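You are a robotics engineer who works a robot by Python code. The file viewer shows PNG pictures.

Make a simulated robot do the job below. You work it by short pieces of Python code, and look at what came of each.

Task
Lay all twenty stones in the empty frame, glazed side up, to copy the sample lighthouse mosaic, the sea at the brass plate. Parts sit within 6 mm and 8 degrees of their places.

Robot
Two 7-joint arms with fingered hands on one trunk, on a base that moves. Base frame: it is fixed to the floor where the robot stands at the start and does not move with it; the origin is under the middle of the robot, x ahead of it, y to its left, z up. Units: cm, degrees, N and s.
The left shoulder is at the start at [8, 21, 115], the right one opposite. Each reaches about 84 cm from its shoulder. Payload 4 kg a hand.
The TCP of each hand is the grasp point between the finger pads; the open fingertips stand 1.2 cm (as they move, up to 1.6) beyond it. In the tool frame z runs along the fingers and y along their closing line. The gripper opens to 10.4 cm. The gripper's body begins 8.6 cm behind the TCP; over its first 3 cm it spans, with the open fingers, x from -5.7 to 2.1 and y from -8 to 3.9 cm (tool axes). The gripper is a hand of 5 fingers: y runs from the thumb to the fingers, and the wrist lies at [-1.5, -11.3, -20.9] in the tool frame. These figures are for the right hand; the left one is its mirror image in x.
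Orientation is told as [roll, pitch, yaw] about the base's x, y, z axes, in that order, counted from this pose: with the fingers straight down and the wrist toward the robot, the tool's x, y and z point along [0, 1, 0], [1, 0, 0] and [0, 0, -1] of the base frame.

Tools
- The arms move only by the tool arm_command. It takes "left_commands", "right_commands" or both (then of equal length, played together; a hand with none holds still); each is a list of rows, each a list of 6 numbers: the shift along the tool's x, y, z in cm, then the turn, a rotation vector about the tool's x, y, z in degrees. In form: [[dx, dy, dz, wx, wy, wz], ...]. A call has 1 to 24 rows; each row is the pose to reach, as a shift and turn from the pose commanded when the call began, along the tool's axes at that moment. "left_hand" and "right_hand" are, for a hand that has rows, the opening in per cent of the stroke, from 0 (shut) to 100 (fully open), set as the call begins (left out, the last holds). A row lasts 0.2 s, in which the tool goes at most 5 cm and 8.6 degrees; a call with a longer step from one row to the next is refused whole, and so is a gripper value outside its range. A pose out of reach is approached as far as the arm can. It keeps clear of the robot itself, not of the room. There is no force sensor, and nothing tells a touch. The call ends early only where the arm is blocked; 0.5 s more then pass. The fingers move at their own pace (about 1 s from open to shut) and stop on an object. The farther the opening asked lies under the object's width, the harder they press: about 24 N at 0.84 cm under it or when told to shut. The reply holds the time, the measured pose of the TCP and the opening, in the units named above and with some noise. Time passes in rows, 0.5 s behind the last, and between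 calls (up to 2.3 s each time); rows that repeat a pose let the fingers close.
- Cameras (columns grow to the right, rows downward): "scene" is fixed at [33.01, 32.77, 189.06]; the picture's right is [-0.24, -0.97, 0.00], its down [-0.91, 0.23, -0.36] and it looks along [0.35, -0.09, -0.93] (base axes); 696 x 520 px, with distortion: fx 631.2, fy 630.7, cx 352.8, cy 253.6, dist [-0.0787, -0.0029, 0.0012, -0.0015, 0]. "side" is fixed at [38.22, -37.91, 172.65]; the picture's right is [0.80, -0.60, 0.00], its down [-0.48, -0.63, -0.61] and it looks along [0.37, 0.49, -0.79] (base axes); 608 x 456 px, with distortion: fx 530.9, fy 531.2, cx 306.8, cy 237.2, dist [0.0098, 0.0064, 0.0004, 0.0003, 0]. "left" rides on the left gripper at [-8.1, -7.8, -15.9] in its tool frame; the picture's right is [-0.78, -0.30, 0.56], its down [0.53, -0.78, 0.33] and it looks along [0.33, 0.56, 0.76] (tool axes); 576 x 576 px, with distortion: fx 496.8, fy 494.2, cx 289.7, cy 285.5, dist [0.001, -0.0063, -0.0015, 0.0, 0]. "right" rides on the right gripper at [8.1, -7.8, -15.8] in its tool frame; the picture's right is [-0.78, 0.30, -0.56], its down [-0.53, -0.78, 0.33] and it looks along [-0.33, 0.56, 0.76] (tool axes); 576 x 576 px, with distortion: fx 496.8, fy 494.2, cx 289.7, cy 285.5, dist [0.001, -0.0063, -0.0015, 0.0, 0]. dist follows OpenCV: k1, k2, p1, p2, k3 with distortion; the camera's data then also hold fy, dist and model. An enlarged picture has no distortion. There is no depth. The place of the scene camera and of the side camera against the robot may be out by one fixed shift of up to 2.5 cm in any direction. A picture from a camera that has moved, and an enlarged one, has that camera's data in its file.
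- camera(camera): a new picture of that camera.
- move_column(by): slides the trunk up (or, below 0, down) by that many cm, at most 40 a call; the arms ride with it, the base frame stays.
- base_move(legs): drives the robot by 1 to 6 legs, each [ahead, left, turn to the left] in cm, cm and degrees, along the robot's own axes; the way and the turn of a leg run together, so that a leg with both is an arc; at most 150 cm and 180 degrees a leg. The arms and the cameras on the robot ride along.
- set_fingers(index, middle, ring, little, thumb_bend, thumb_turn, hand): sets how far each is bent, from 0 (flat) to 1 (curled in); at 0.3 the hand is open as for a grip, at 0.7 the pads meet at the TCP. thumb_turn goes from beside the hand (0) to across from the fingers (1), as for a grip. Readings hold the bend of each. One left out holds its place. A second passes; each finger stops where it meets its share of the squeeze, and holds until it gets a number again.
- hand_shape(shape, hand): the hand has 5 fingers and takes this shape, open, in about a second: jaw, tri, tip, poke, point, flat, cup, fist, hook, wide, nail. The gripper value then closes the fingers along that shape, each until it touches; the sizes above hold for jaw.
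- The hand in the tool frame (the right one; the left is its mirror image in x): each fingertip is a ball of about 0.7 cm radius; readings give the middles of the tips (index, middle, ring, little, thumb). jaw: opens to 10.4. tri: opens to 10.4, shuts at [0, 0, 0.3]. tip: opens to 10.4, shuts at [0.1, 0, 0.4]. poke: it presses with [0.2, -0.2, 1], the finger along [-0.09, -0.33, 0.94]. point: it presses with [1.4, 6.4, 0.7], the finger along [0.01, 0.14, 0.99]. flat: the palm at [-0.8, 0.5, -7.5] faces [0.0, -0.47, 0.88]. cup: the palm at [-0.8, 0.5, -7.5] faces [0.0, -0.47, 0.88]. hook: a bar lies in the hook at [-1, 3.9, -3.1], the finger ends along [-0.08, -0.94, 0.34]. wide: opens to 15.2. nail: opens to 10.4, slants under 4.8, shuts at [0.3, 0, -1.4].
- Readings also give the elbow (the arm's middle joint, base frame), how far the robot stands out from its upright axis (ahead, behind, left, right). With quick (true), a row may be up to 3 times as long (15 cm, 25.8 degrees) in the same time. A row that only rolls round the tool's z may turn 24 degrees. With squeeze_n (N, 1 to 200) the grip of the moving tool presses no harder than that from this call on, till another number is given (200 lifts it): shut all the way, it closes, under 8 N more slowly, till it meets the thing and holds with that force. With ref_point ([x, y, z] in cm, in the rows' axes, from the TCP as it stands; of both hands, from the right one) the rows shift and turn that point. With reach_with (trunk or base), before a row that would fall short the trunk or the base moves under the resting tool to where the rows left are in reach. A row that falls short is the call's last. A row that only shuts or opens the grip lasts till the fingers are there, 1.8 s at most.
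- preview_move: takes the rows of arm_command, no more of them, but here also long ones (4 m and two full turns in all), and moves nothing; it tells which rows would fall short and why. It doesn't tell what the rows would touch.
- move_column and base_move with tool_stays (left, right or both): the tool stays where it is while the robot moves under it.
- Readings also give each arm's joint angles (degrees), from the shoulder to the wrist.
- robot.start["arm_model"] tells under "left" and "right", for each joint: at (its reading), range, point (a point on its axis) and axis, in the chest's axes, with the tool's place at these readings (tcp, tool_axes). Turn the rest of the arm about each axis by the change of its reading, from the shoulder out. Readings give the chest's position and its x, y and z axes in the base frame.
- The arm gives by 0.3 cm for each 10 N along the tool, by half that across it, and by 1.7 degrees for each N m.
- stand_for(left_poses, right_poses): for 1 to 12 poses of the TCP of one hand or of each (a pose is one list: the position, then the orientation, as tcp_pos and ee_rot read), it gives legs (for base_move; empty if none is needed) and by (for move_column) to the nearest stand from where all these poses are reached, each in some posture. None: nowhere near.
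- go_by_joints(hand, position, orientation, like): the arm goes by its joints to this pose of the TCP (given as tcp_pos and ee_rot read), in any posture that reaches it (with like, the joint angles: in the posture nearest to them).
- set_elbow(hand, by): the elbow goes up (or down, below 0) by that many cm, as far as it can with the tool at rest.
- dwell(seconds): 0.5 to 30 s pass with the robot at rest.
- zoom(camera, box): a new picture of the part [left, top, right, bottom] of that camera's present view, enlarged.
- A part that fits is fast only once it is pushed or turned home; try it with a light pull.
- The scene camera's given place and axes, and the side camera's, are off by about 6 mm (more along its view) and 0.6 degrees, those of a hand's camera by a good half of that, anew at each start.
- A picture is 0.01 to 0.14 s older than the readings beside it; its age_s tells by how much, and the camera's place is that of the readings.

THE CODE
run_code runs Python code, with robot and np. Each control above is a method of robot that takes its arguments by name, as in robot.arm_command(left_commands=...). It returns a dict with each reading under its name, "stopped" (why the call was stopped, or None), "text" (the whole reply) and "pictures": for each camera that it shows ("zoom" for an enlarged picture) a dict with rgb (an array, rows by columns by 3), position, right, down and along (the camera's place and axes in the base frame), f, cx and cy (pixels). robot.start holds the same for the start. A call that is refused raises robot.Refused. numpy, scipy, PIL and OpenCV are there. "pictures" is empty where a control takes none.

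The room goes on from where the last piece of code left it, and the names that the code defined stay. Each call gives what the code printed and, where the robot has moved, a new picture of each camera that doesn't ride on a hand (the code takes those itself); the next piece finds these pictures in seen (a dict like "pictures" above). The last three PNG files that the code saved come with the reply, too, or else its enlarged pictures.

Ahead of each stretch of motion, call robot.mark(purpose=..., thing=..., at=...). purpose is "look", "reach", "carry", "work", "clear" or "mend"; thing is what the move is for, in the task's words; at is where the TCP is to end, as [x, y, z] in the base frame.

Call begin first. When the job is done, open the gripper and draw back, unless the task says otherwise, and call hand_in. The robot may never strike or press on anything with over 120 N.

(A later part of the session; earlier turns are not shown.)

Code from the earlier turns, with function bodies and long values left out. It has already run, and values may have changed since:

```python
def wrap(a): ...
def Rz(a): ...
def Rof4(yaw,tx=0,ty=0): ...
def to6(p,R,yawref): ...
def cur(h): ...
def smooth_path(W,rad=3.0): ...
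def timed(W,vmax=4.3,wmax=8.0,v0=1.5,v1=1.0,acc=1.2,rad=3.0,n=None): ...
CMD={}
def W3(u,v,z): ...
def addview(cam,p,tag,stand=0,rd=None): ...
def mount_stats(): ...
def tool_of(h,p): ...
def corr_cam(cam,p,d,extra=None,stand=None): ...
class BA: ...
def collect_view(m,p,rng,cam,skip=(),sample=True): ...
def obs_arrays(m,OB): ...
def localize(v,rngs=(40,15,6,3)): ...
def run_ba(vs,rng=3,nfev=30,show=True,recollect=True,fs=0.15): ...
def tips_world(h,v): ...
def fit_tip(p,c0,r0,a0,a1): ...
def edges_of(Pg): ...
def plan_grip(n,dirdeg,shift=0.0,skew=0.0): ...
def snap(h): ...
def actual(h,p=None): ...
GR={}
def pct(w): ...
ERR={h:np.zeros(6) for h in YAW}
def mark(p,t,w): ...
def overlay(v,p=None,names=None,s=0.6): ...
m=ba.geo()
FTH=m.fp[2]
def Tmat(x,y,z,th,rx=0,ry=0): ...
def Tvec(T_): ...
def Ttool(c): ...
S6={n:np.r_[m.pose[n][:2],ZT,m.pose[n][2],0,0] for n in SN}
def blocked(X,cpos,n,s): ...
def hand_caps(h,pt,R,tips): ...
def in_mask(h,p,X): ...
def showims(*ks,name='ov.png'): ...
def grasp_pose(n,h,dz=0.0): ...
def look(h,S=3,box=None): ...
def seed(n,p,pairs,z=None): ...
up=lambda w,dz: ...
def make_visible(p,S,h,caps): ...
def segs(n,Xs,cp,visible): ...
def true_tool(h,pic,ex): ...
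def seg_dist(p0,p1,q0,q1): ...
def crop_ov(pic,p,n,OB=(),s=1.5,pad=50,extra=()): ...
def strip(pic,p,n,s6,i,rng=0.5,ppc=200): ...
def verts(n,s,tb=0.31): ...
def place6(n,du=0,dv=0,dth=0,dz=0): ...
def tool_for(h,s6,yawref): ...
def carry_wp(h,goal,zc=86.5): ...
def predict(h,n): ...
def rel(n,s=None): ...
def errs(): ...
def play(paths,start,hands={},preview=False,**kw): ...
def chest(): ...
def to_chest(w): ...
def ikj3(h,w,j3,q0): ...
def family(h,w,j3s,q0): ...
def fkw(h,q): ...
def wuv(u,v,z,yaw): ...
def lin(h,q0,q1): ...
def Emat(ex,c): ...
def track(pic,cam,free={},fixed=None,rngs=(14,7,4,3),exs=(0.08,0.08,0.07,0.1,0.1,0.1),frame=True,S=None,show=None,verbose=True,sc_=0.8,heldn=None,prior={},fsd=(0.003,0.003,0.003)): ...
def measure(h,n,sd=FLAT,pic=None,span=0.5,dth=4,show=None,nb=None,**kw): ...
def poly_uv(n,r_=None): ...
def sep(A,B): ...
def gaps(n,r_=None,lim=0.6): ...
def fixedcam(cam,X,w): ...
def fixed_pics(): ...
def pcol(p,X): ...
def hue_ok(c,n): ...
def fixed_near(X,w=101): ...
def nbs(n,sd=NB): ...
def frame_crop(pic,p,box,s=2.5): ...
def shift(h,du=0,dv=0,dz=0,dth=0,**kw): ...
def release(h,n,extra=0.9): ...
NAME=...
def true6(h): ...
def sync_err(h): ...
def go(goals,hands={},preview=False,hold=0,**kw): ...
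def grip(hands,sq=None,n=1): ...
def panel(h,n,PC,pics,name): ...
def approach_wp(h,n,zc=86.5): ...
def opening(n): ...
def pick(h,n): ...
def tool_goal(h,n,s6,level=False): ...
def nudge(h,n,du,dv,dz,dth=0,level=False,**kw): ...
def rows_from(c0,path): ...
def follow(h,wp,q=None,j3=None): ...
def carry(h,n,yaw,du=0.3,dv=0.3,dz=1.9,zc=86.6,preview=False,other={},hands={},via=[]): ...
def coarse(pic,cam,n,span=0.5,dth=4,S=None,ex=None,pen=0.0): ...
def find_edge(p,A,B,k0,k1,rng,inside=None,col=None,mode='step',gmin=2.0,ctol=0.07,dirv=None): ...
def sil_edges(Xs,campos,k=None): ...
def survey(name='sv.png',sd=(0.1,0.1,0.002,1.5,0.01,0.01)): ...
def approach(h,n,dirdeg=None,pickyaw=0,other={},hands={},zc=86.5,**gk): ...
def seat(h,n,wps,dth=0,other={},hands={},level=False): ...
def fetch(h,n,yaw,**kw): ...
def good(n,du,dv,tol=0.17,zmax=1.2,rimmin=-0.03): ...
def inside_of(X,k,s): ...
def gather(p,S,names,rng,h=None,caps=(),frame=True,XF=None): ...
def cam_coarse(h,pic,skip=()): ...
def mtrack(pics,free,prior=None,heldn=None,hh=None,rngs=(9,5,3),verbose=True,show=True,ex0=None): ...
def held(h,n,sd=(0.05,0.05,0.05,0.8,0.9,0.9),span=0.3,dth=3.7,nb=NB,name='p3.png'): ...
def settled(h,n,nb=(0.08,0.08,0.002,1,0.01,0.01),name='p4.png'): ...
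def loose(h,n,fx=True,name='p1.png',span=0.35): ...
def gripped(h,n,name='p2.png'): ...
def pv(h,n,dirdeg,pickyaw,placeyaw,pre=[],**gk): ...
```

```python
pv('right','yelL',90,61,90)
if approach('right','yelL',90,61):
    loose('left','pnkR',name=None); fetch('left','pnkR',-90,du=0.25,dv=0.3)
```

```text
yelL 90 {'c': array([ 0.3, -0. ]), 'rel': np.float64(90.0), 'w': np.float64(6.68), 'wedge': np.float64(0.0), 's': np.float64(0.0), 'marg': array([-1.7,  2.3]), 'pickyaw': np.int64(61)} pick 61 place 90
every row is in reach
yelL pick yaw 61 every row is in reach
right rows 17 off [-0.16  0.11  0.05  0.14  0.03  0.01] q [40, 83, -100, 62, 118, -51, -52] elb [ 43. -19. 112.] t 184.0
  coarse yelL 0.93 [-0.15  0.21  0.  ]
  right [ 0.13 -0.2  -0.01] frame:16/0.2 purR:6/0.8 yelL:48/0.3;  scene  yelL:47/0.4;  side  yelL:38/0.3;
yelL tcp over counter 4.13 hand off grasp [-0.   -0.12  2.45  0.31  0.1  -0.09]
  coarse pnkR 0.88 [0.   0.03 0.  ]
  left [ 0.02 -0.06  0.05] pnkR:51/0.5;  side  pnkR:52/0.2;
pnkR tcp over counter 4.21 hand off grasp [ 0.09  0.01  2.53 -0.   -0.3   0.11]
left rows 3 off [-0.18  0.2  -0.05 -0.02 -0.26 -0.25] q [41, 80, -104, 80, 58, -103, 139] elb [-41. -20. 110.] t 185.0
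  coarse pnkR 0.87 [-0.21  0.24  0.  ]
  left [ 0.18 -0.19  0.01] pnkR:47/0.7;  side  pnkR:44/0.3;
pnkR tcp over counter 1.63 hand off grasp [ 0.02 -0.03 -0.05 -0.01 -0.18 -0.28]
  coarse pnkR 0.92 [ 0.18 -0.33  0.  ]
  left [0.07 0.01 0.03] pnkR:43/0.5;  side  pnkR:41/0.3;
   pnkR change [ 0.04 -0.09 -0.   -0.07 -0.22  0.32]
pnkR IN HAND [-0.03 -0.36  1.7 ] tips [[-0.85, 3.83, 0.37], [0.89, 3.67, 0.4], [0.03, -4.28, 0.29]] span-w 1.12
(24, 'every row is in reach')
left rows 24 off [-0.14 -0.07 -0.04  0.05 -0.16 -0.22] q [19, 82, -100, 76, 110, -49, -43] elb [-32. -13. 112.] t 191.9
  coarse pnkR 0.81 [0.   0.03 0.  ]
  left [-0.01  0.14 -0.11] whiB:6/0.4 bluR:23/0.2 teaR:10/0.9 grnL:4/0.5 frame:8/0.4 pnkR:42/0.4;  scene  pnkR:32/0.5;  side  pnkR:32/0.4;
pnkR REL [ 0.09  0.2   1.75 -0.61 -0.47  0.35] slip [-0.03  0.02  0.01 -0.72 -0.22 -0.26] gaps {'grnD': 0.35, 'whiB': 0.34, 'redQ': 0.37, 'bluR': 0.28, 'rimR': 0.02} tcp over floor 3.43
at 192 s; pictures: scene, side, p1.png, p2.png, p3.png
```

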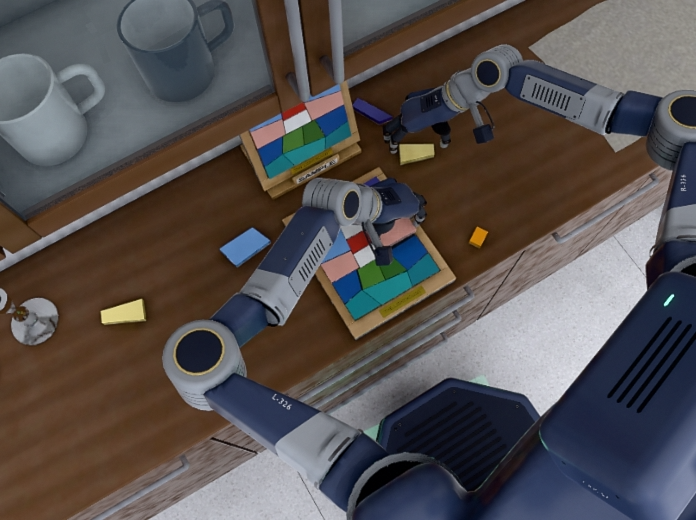

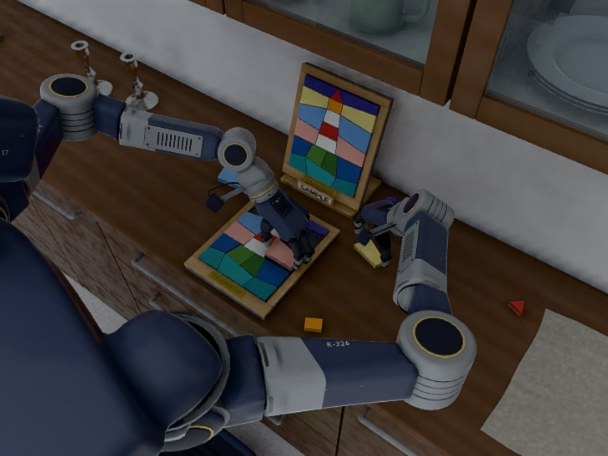

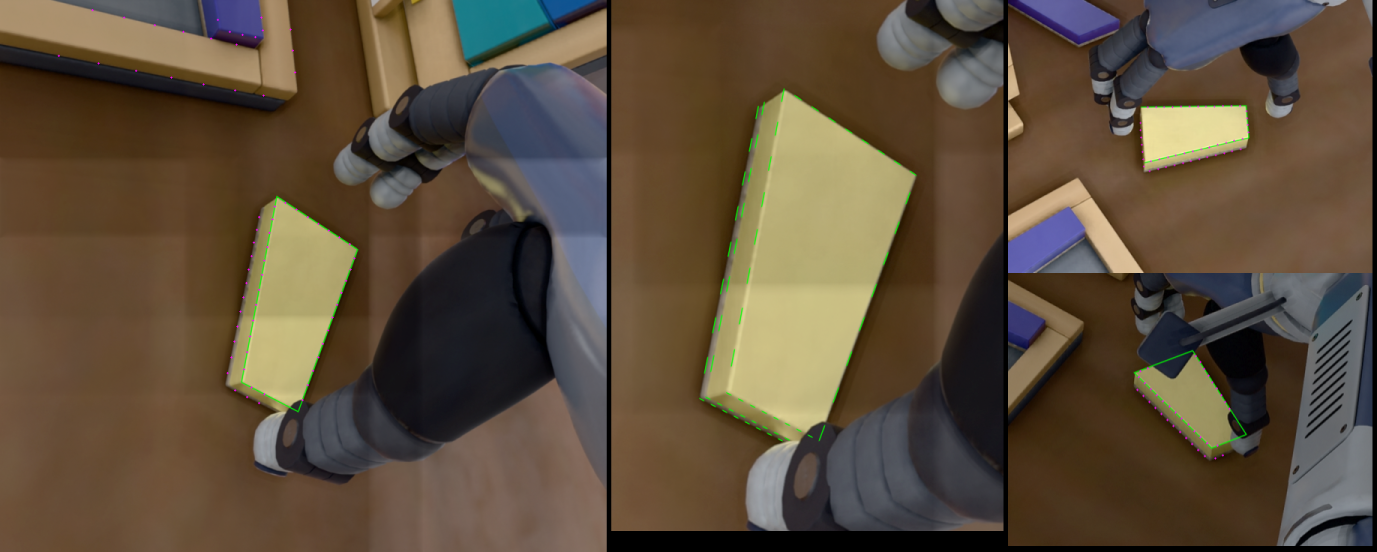

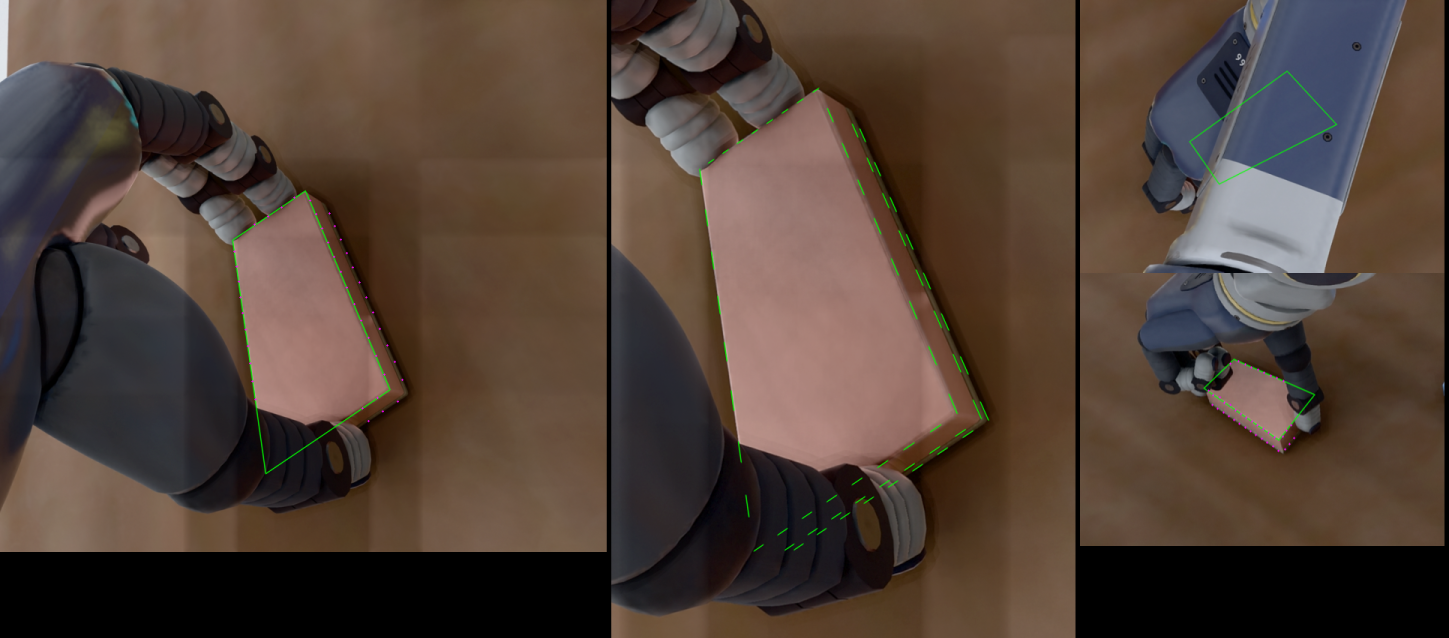

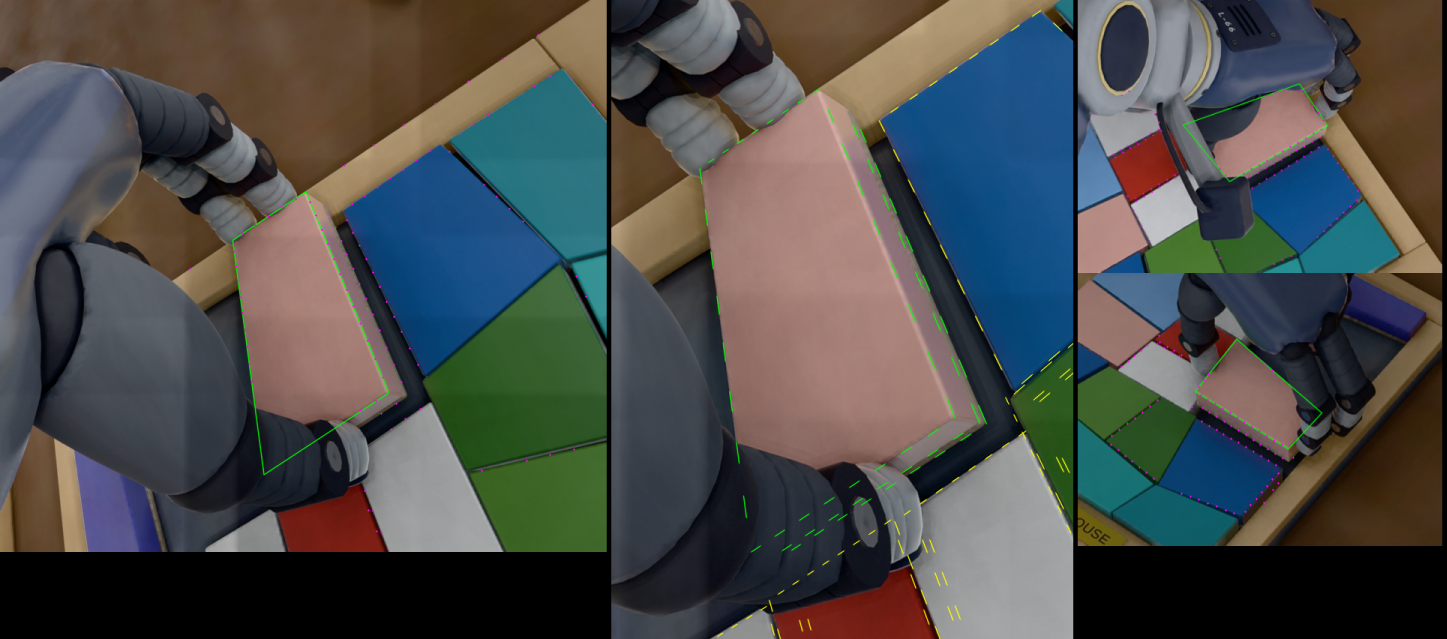

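```python
seat('left','pnkR',[(0.08,0.15,2.78),(-0.12,-0.15,2.75)])
if good('pnkR',-0.12,-0.15,rimmin=0.1): release('left','pnkR')
```

```text
left rows 4 off [-0.04 -0.02 -0.06 -0.27 -0.06 -0.14] q [20, 82, -101, 77, 109, -48, -43] elb [-32. -13. 111.] t 193.1
  coarse pnkR 0.93 [-0.03  0.    0.  ]
  left [ 0.08 -0.01  0.11] bluR:21/0.1 teaR:11/0.2 whiB:3/0.3 frame:9/0.6 pnkR:34/0.3;  scene  pnkR:23/0.6;  side  pnkR:20/0.4;
pnkR REL [-0.1  -0.11  1.11 -0.26 -0.35  0.33] slip [-0.03  0.03  0.01 -0.76 -0.03 -0.12] gaps {'grnD': 0.03, 'whiB': 0.11, 'redQ': 0.11, 'bluR': -0.01, 'rimR': 0.22} tcp over floor 2.80
good
  coarse pnkR 0.92 [0.12 0.03 0.  ]
  left [0.05 0.02 0.16] teaR:11/0.2 grnL:3/1.4 bluR:23/1.1 frame:10/0.4 pnkR:30/0.3;  scene  pnkR:20/0.6;  side  pnkR:28/0.7;
   pnkR change [ 0.14  0.06 -0.   -0.02 -0.    0.01]
pnkR SETTLED [-0.12  0.05 -0.   -0.28 -0.    0.01] gaps {'grnD': 0.18, 'whiB': 0.14, 'redQ': 0.12, 'bluR': 0.16, 'rimR': 0.23}
at 195 s; pictures: scene, side, p3.png, p4.png
```

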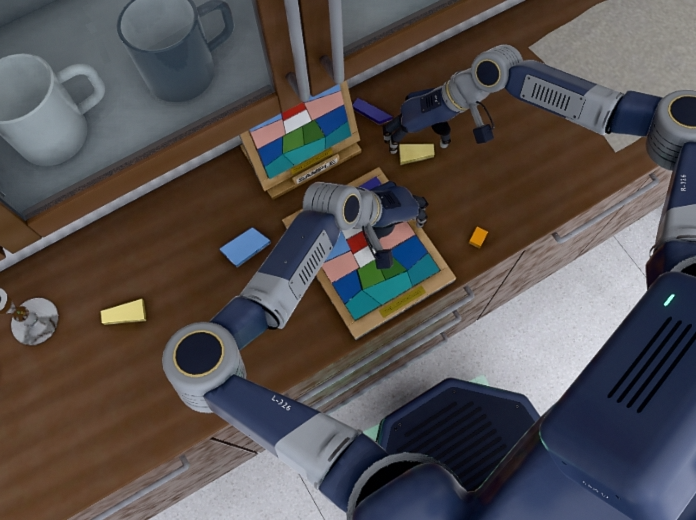

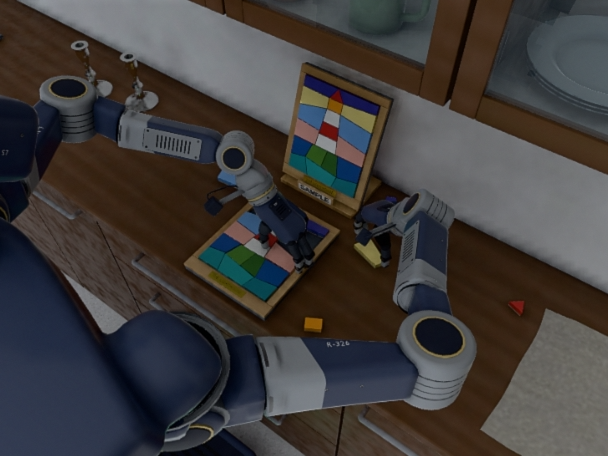

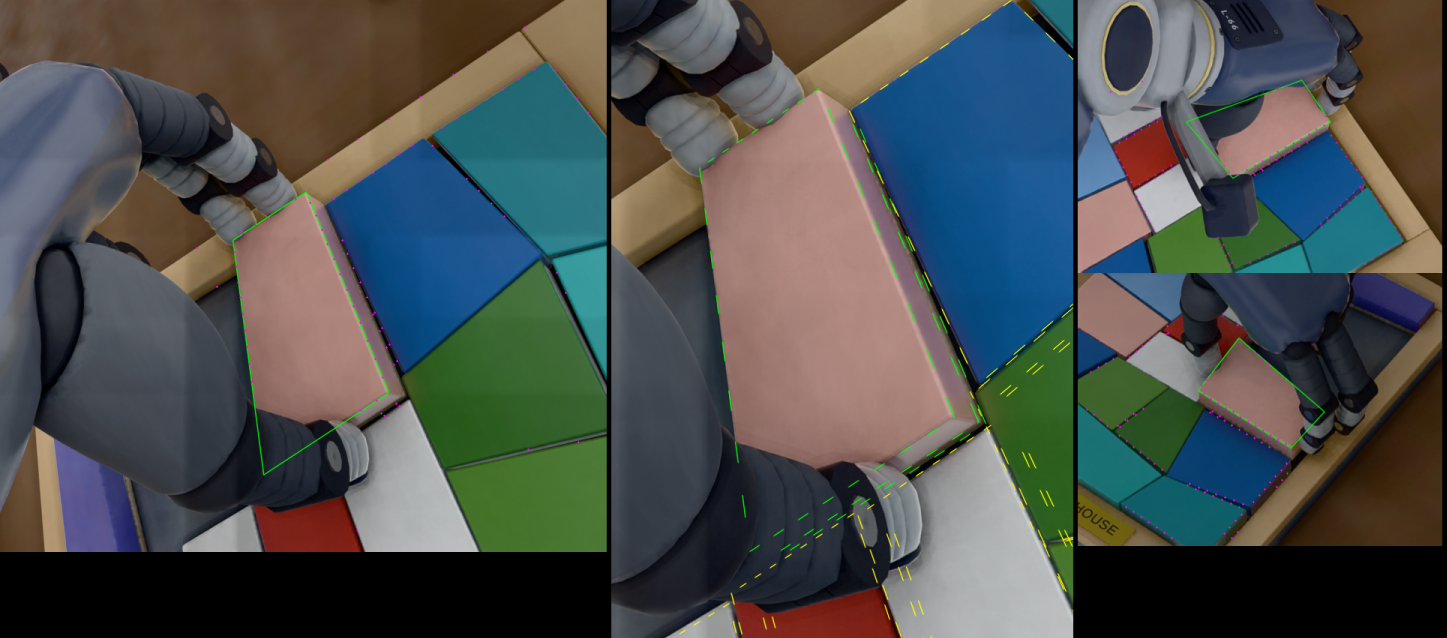

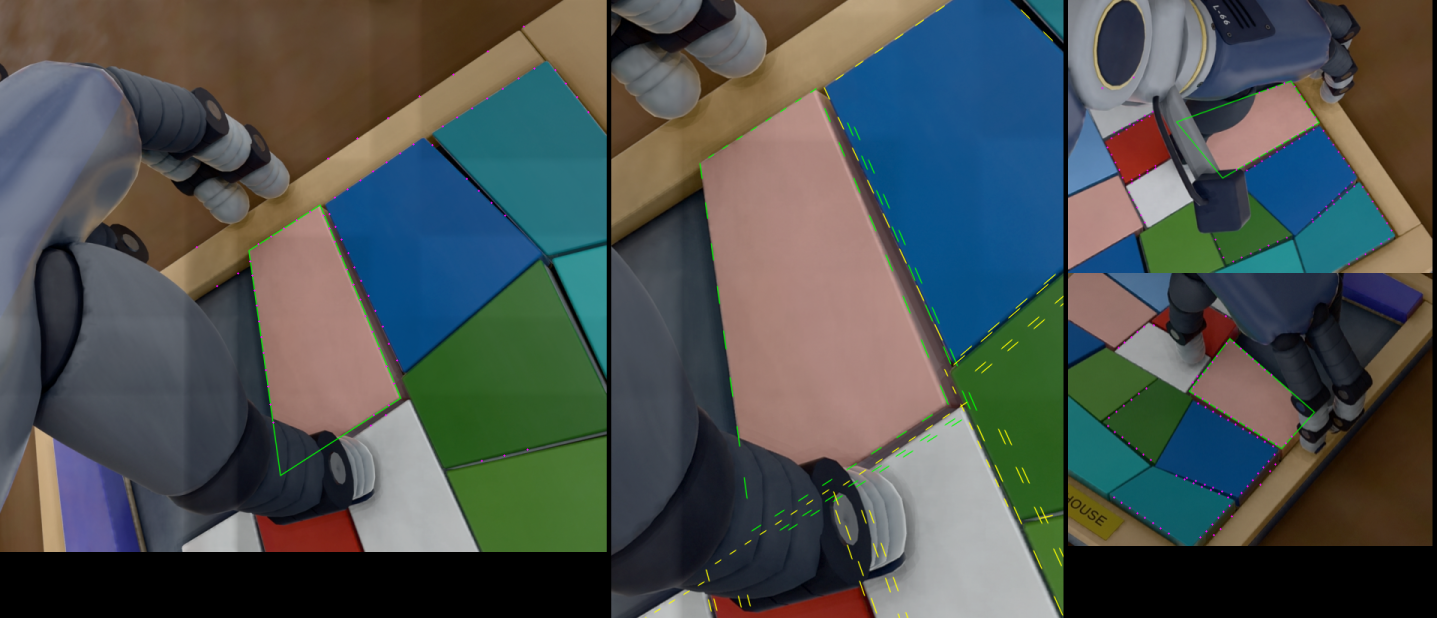

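```python
pv('left','skyR',90,-69,96); pv('left','skyR',0,-172,-7); pv('left','skyR',-90,105,-90);
```

```text
skyR 90 {'c': array([0.01, 0.  ]), 'rel': np.float64(-263.66), 'w': np.float64(7.38), 'wedge': np.float64(6.34), 's': np.float64(0.0), 'marg': array([-3.2,  1.2]), 'pickyaw': np.int64(-69)} pick -69 place 96
every row is in reach
skyR 0 {'c': array([-0.  , -0.02]), 'rel': np.float64(-7.31), 'w': np.float64(4.45), 'wedge': np.float64(2.79), 's': np.float64(0.0), 'marg': array([-3.4,  4.3]), 'pickyaw': np.int64(-172)} pick -172 place -7
left hand would fall short: row 5, 6, 7, 8, 9 (row 5: joint 4 at its end (1 is at the shoulder); short by 1.8 cm and 5.0 degrees; another posture of the arm reaches the last pose; with reach_with the robot looks for a place from which the rows are in reach)
skyR -90 {'c': array([-0.02,  0.  ]), 'rel': np.float64(-90.0), 'w': np.float64(7.38), 'wedge': np.float64(6.34), 's': np.float64(0.0), 'marg': array([-2.9,  1.8]), 'pickyaw': np.int64(105)} pick 105 place -90
every row is in reach
at 195 s; pictures: scene, side
```

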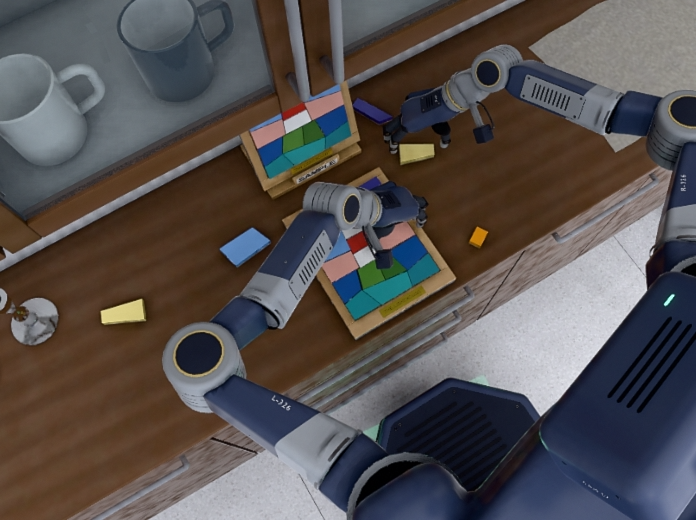

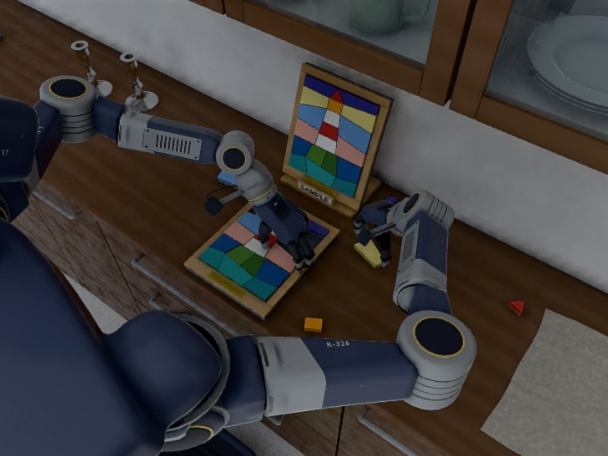

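```python
GR['skyR']=plan_grip('skyR',90); GR['skyR']['pickyaw']=-69
h='left'; ERR[h]=np.clip(ERR[h],-0.1,0.1)*[1,1,0.5,0.5,0.5,0.5]
c=CMD[h]+ERR[h]; a=c.copy(); a[2]=86.5; w=wuv(-23.5,10.5,87,-69)
kw=dict(wmax=8.45,v0=1.8,v1=1.2,acc=1.6,rad=2.2)
t=go({h:[a,w]},preview=True,**kw); print(t)
if 'every row' in t:
    mark('clear',NAME['pnkR'],w); go({h:[a,w]},hands={h:opening('skyR')},**kw)
    survey()
    loose('right','yelL',name=None); fetch('right','yelL',90,du=0.3,dv=0.3)
```

```text
every row is in reach
left rows 10 off [-0.05  0.02  0.11  0.18  0.27 -0.13] q [45, 83, -93, 57, 119, -66, -66] elb [-42. -22. 111.] t 197.9
  purR [ 0.06 -0.09  1.87] {'rimR': 0.03, 'rimT': 0.06}
  teaL [-0.1  -0.06  0.47] {'teaM': 0.09, 'bluL': 0.2, 'grnL': 0.21, 'rimL': 0.01, 'rimB': 0.04}
  teaM [-0.08 -0.13  0.25] {'teaL': 0.09, 'teaR': -0.01, 'bluL': 0.34, 'grnL': 0.08, 'grnD': 0.15, 'bluR': 0.16, 'rimB': -0.03}
  teaR [-0.15 -0.09 -0.71] {'teaM': -0.01, 'grnD': 0.17, 'bluR': 0.01, 'rimR': 0.25, 'rimB': -0.01}
  bluL [-0.09  0.05  0.24] {'teaL': 0.2, 'teaM': 0.34, 'grnL': 0.22, 'pnkL': -0.06, 'rimL': 0.02}
  grnL [-0.02 -0.15  0.96] {'teaL': 0.21, 'teaM': 0.08, 'bluL': 0.22, 'pnkL': 0.17, 'grnD': 0.09, 'whiB': -0.06}
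  pnkL [-0.1  -0.11 -0.04] {'bluL': -0.06, 'grnL': 0.17, 'skyL': 0.16, 'whiB': 0.06, 'redQ': 0.1, 'rimL': 0.02}
  skyL [-0.02 -0.06  0.07] {'pnkL': 0.16, 'redQ': 0.01, 'whiS': -0.03, 'rimL': 0.09}
  grnD [-0.01 -0.05  1.58] {'teaM': 0.15, 'teaR': 0.17, 'grnL': 0.09, 'whiB': -0.06, 'bluR': -0.05, 'pnkR': 0.17}
  whiB [-0.14 -0.27  1.43] {'grnL': -0.06, 'pnkL': 0.06, 'grnD': -0.06, 'redQ': 0.05, 'pnkR': 0.12}
  redQ [-0.14 -0.28  0.26] {'pnkL': 0.1, 'skyL': 0.01, 'whiB': 0.05, 'whiS': 0.06, 'pnkR': 0.16}
  whiS [-0.15 -0.28 -1.33] {'skyL': -0.03, 'redQ': 0.06}
  bluR [-0.14 -0.09  1.76] {'teaM': 0.16, 'teaR': 0.01, 'grnD': -0.05, 'pnkR': 0.14, 'rimR': 0.2}
  pnkR [-0.12  0.04 -0.16] {'grnD': 0.17, 'whiB': 0.12, 'redQ': 0.16, 'bluR': 0.14, 'rimR': 0.23}
  coarse yelL 0.94 [-0.21  0.09  0.  ]
  right [ 0.16 -0.1   0.01] frame:16/0.2 purR:6/0.7 yelL:49/0.3;  scene  yelL:47/0.5;  side  yelL:38/0.3;
yelL tcp over counter 4.05 hand off grasp [ 0.01 -0.07  2.37  0.35  0.07 -0.11]
right rows 3 off [-0.2   0.29  0.07 -0.03  0.07  0.13] q [39, 80, -101, 60, 116, -49, -53] elb [ 42. -19. 110.] t 199.5
  coarse yelL 0.87 [-0.18  0.27  0.  ]
  right [ 0.15 -0.22  0.01] frame:10/0.4 yelL:48/0.2;  scene  yelL:43/0.2;  side  yelL:15/0.2;
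yelL tcp over counter 1.77 hand off grasp [-0.04  0.04  0.09 -0.1   0.12  0.06]
  coarse yelL 0.92 [0.03 0.09 0.  ]
  right [ 0.16 -0.18  0.01] frame:10/0.1 yelL:41/0.3;  scene  yelL:35/0.3;  side  yelL:13/0.3;
   yelL change [ 0.05  0.18 -0.01  0.18  0.08 -0.03]
yelL IN HAND [-0.06  0.32  1.77] tips [[0.94, 3.84, 0.36], [-0.92, 3.82, 0.39], [-0.03, -4.06, 0.3]] span-w 1.21
(9, 'every row is in reach')
right rows 9 off [-0.13  0.21 -0.04 -0.12 -0.26  0.11] q [8, 82, -96, 52, 118, -56, -57] elb [ 28. -11. 111.] t 203.6
  coarse yelL 0.9 [0. 0. 0.]
  right [ 0.18 -0.17  0.01] whiB:8/1.8 frame:11/0.2 pnkL:23/0.9 whiS:17/0.8 bluL:5/0.5 skyR:16/0.6 skyL:17/0.1 purR:15/1.3 yelL:41/0.1 redQ:10/0.8;  scene  yelL:31/0.2;  side  yelL:36/0.2;
yelL REL [ 0.26  0.36  1.84 -0.24  0.24 -0.01] slip [-0.02  0.01 -0.02 -0.11  0.24 -0.01] gaps {'skyL': 0.44, 'rimL': 0.37} tcp over floor 3.62
at 204 s; pictures: scene, side, sv.png, p2.png, p3.png
```

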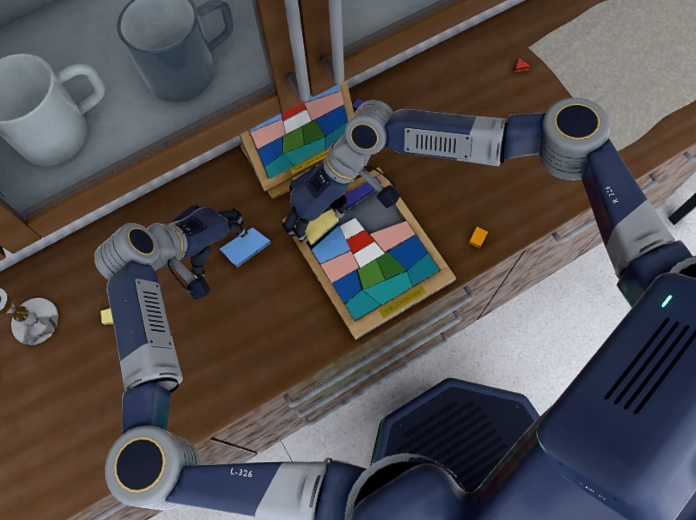

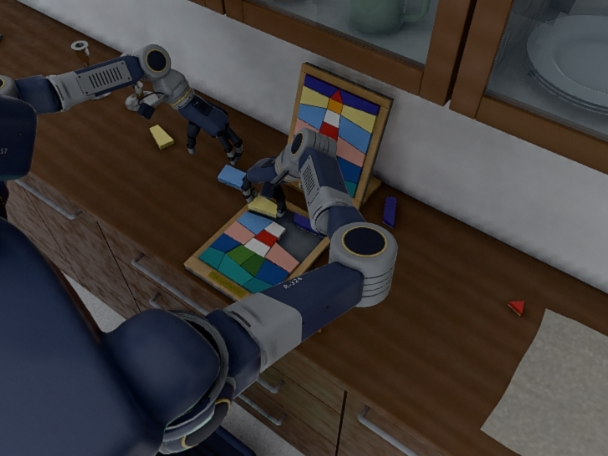

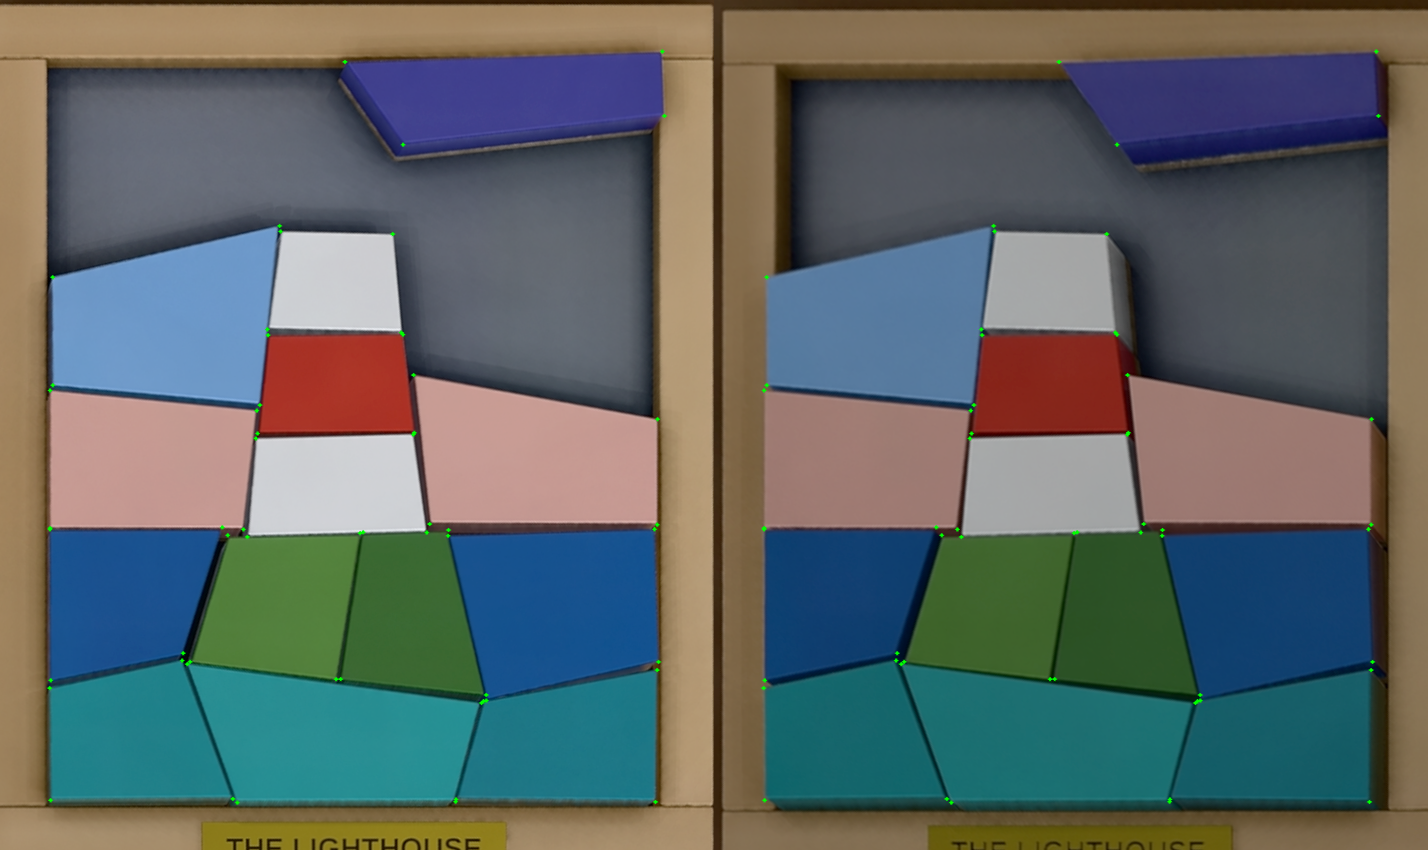

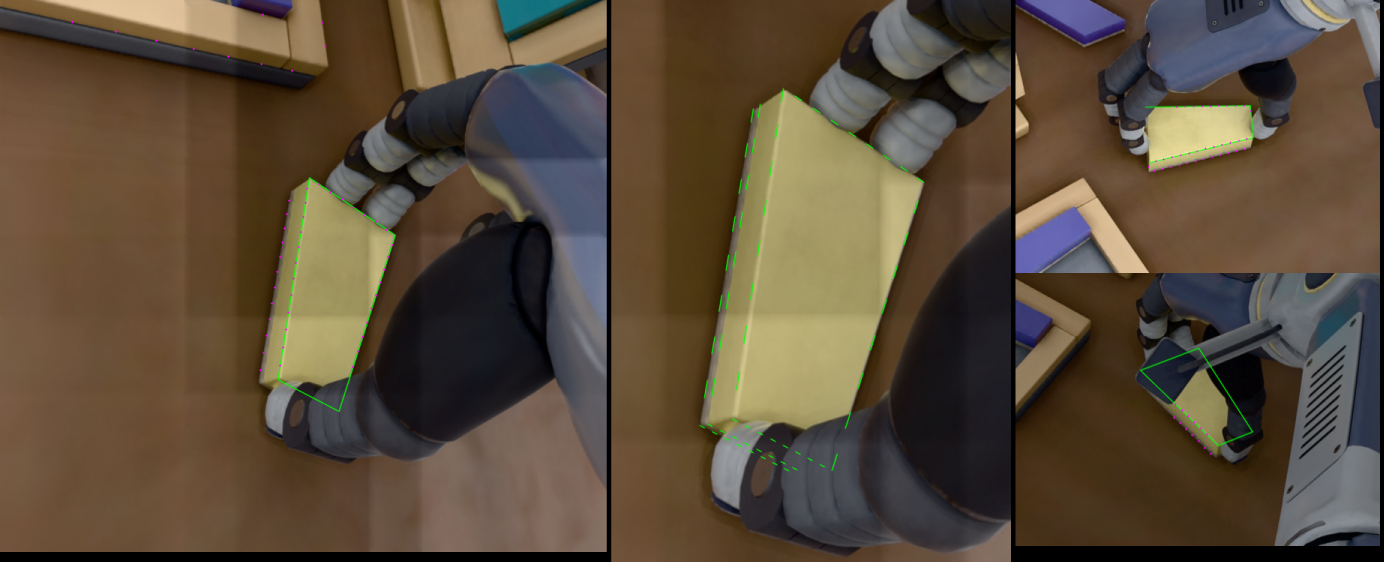

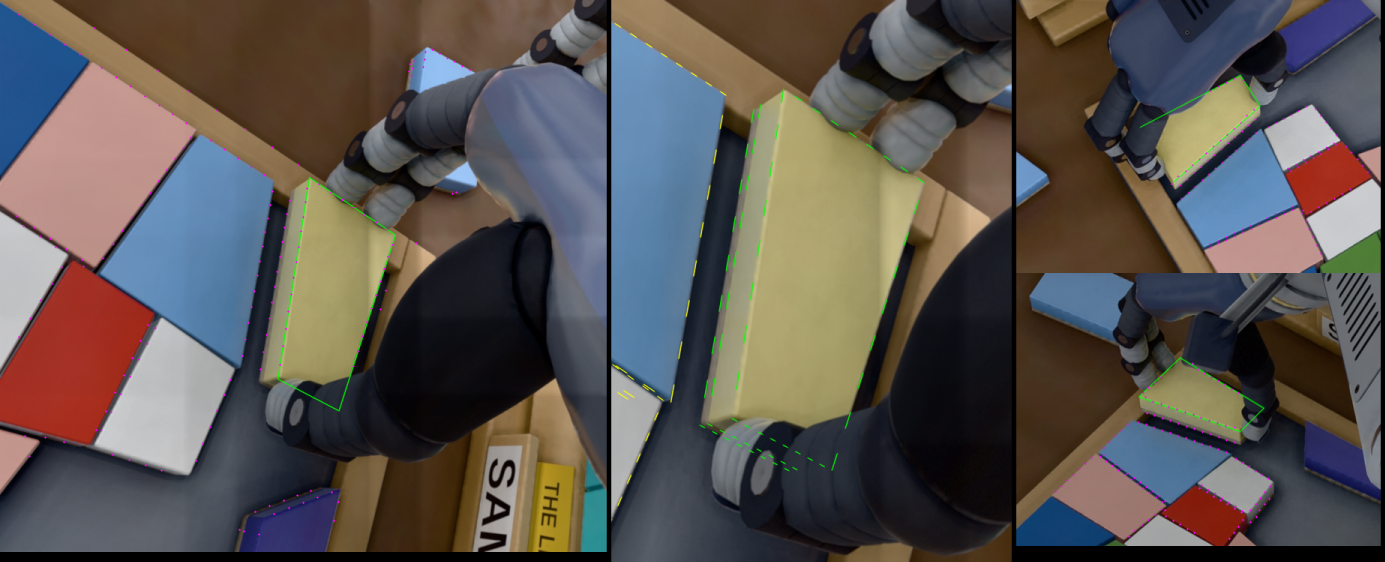

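```python
seat('right','yelL',[(0.22,0.2,2.22),(-0.05,-0.24,2.2)])
if good('yelL',-0.05,-0.24,zmax=0.62): release('right','yelL')
```

```text
right rows 6 off [-0.15 -0.   -0.04  0.3   0.15  0.08] q [8, 80, -96, 52, 117, -55, -57] elb [ 28. -11. 110.] t 205.1
  coarse yelL 0.9 [0. 0. 0.]
  right [ 0.19 -0.08  0.07] whiB:12/0.9 frame:10/0.1 pnkR:5/0.5 pnkL:24/0.6 whiS:17/0.4 bluL:5/0.6 skyR:14/0.2 skyL:5/0.2 purR:12/0.2 yelL:29/0.2 redQ:10/0.4;  scene  yelL:18/0.3;  side  yelL:22/0.4;
   skyL change [-0.06 -0.01  0.    0.37  0.   -0.  ]
yelL REL [ 0.02 -0.21  0.45  0.37  0.42 -0.1 ] slip [-0.02  0.02 -0.02 -0.    0.45  0.22] gaps {'skyL': 0.01, 'whiS': 0.15, 'rimL': 0.13} tcp over floor 2.24
good
  coarse yelL 0.95 [0.06 0.   0.6 ]
  right [ 0.19 -0.08  0.08] whiB:12/1.1 frame:10/0.2 pnkR:5/1.1 pnkL:24/0.7 whiS:17/0.5 bluL:5/0.5 skyR:15/0.5 skyL:17/0.2 purR:10/1.4 yelL:31/0.6 redQ:10/0.6;  scene  yelL:23/0.6;  side  yelL:28/0.6;
   yelL change [ 0.12 -0.01 -0.   -0.04 -0.    0.  ]
yelL SETTLED [ 0.07 -0.1  -0.    0.33 -0.    0.  ] gaps {'skyL': 0.13, 'whiS': 0.24, 'rimL': 0.18}
at 206 s; pictures: scene, side, p3.png, p4.png
```

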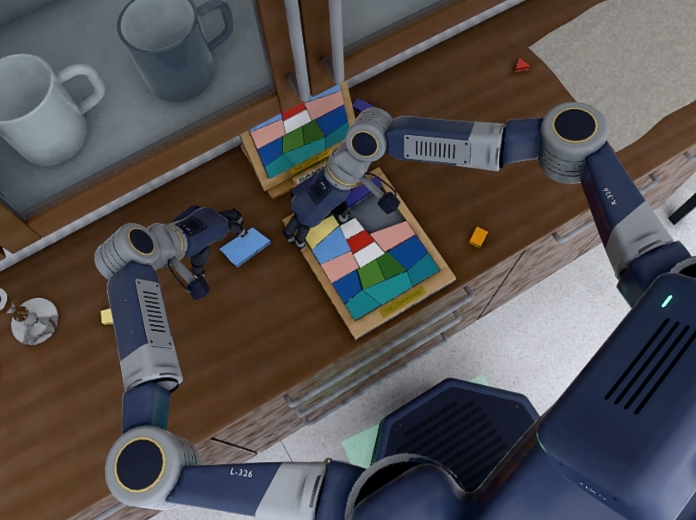

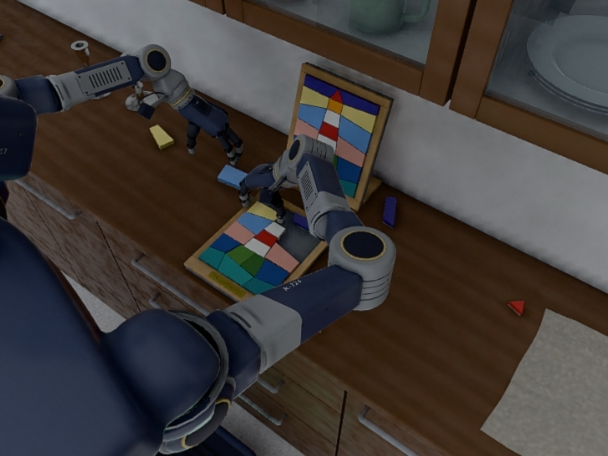

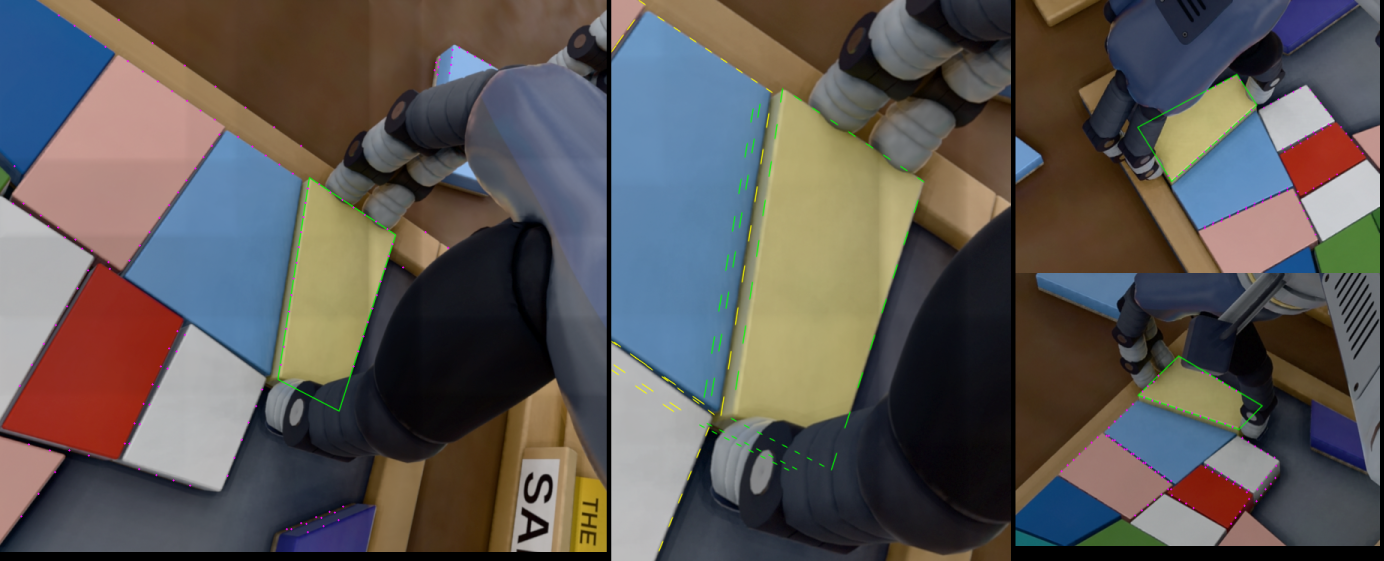

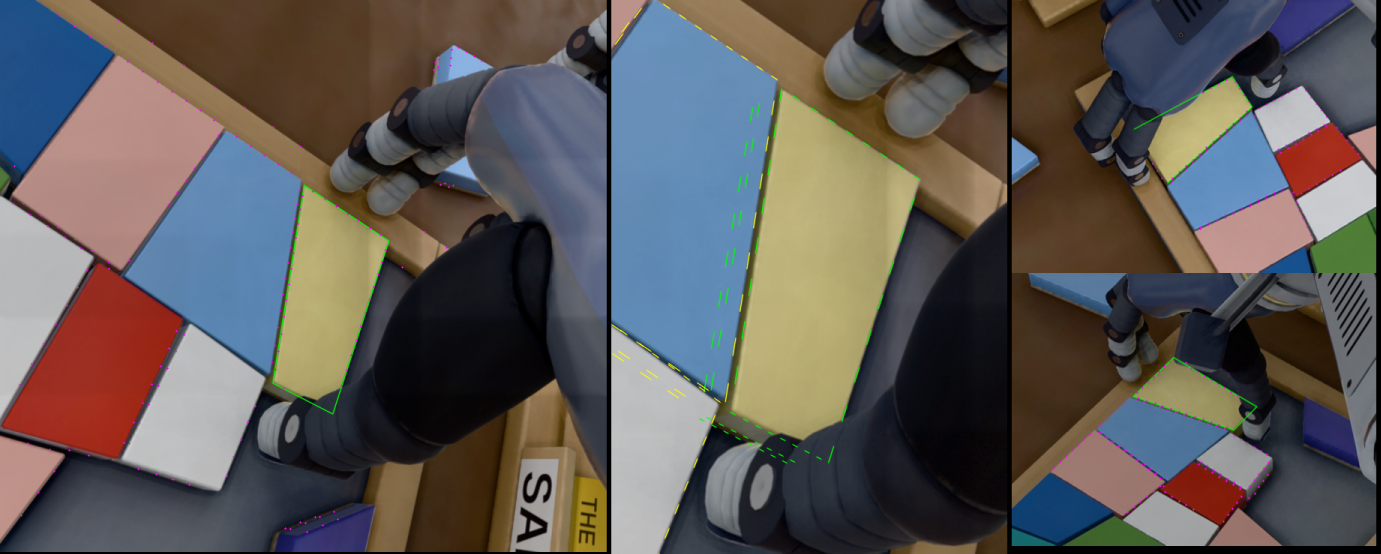

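```python
print(wrap(S6['oran'][3]-FTH), m.poly['oran'].round(3).tolist())
if abs(wrap(S6['oran'][3]-FTH))>90: S6['oran'][3]=S6['oran'][3]+180
print(wrap(S6['oran'][3]-FTH))
g=grasp_pose('skyR','left',2.4); b=g.copy(); b[2]=86.5; w=CMD['left']+ERR['left']
if approach('right','oran',0,30,other={'left':[b,g]}):
    loose('left','skyR',name='p0.png')
```

```text
-150.31860406897187 [[-1.645, -1.145], [1.645, -1.145], [1.645, 1.145], [-1.645, 1.145]]
29.681395931028078
oran pick yaw 30 every row is in reach
right rows 10 off [-0.12  0.11 -0.05 -0.08  0.06 -0.06] q [69, 90, -118, 124, 44, -38, 48] elb [ 51. -31. 116.] t 209.1
left rows 10 off [-0.12 -0.24 -0.1  -0.07  0.3  -0.1 ] q [39, 79, -94, 54, 117, -61, -65] elb [-40. -19. 110.] t 209.1
  coarse oran 0.98 [-0.03  0.12  0.6 ]
  right [-0.   -0.1   0.07] purL:16/1.2 frame:27/0.4 bluR:14/0.8 teaR:18/1.6 oran:28/0.4;  scene  oran:21/0.4;
oran tcp over counter 4.11 hand off grasp [-0.12  0.    2.43 -0.19  0.07 -0.14]
  coarse skyR 0.88 [-0.12 -0.12  0.  ]
  left [0.04 0.08 0.11] frame:18/0.4 yelL:3/0.7 skyR:69/0.3;  scene  skyR:62/0.4;  side  skyR:82/0.2;
skyR tcp over counter 4.11 hand off grasp [-0.05 -0.12  2.43  0.07  0.3   0.04]
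at 209 s; pictures: scene, side, p1.png, p0.png
```

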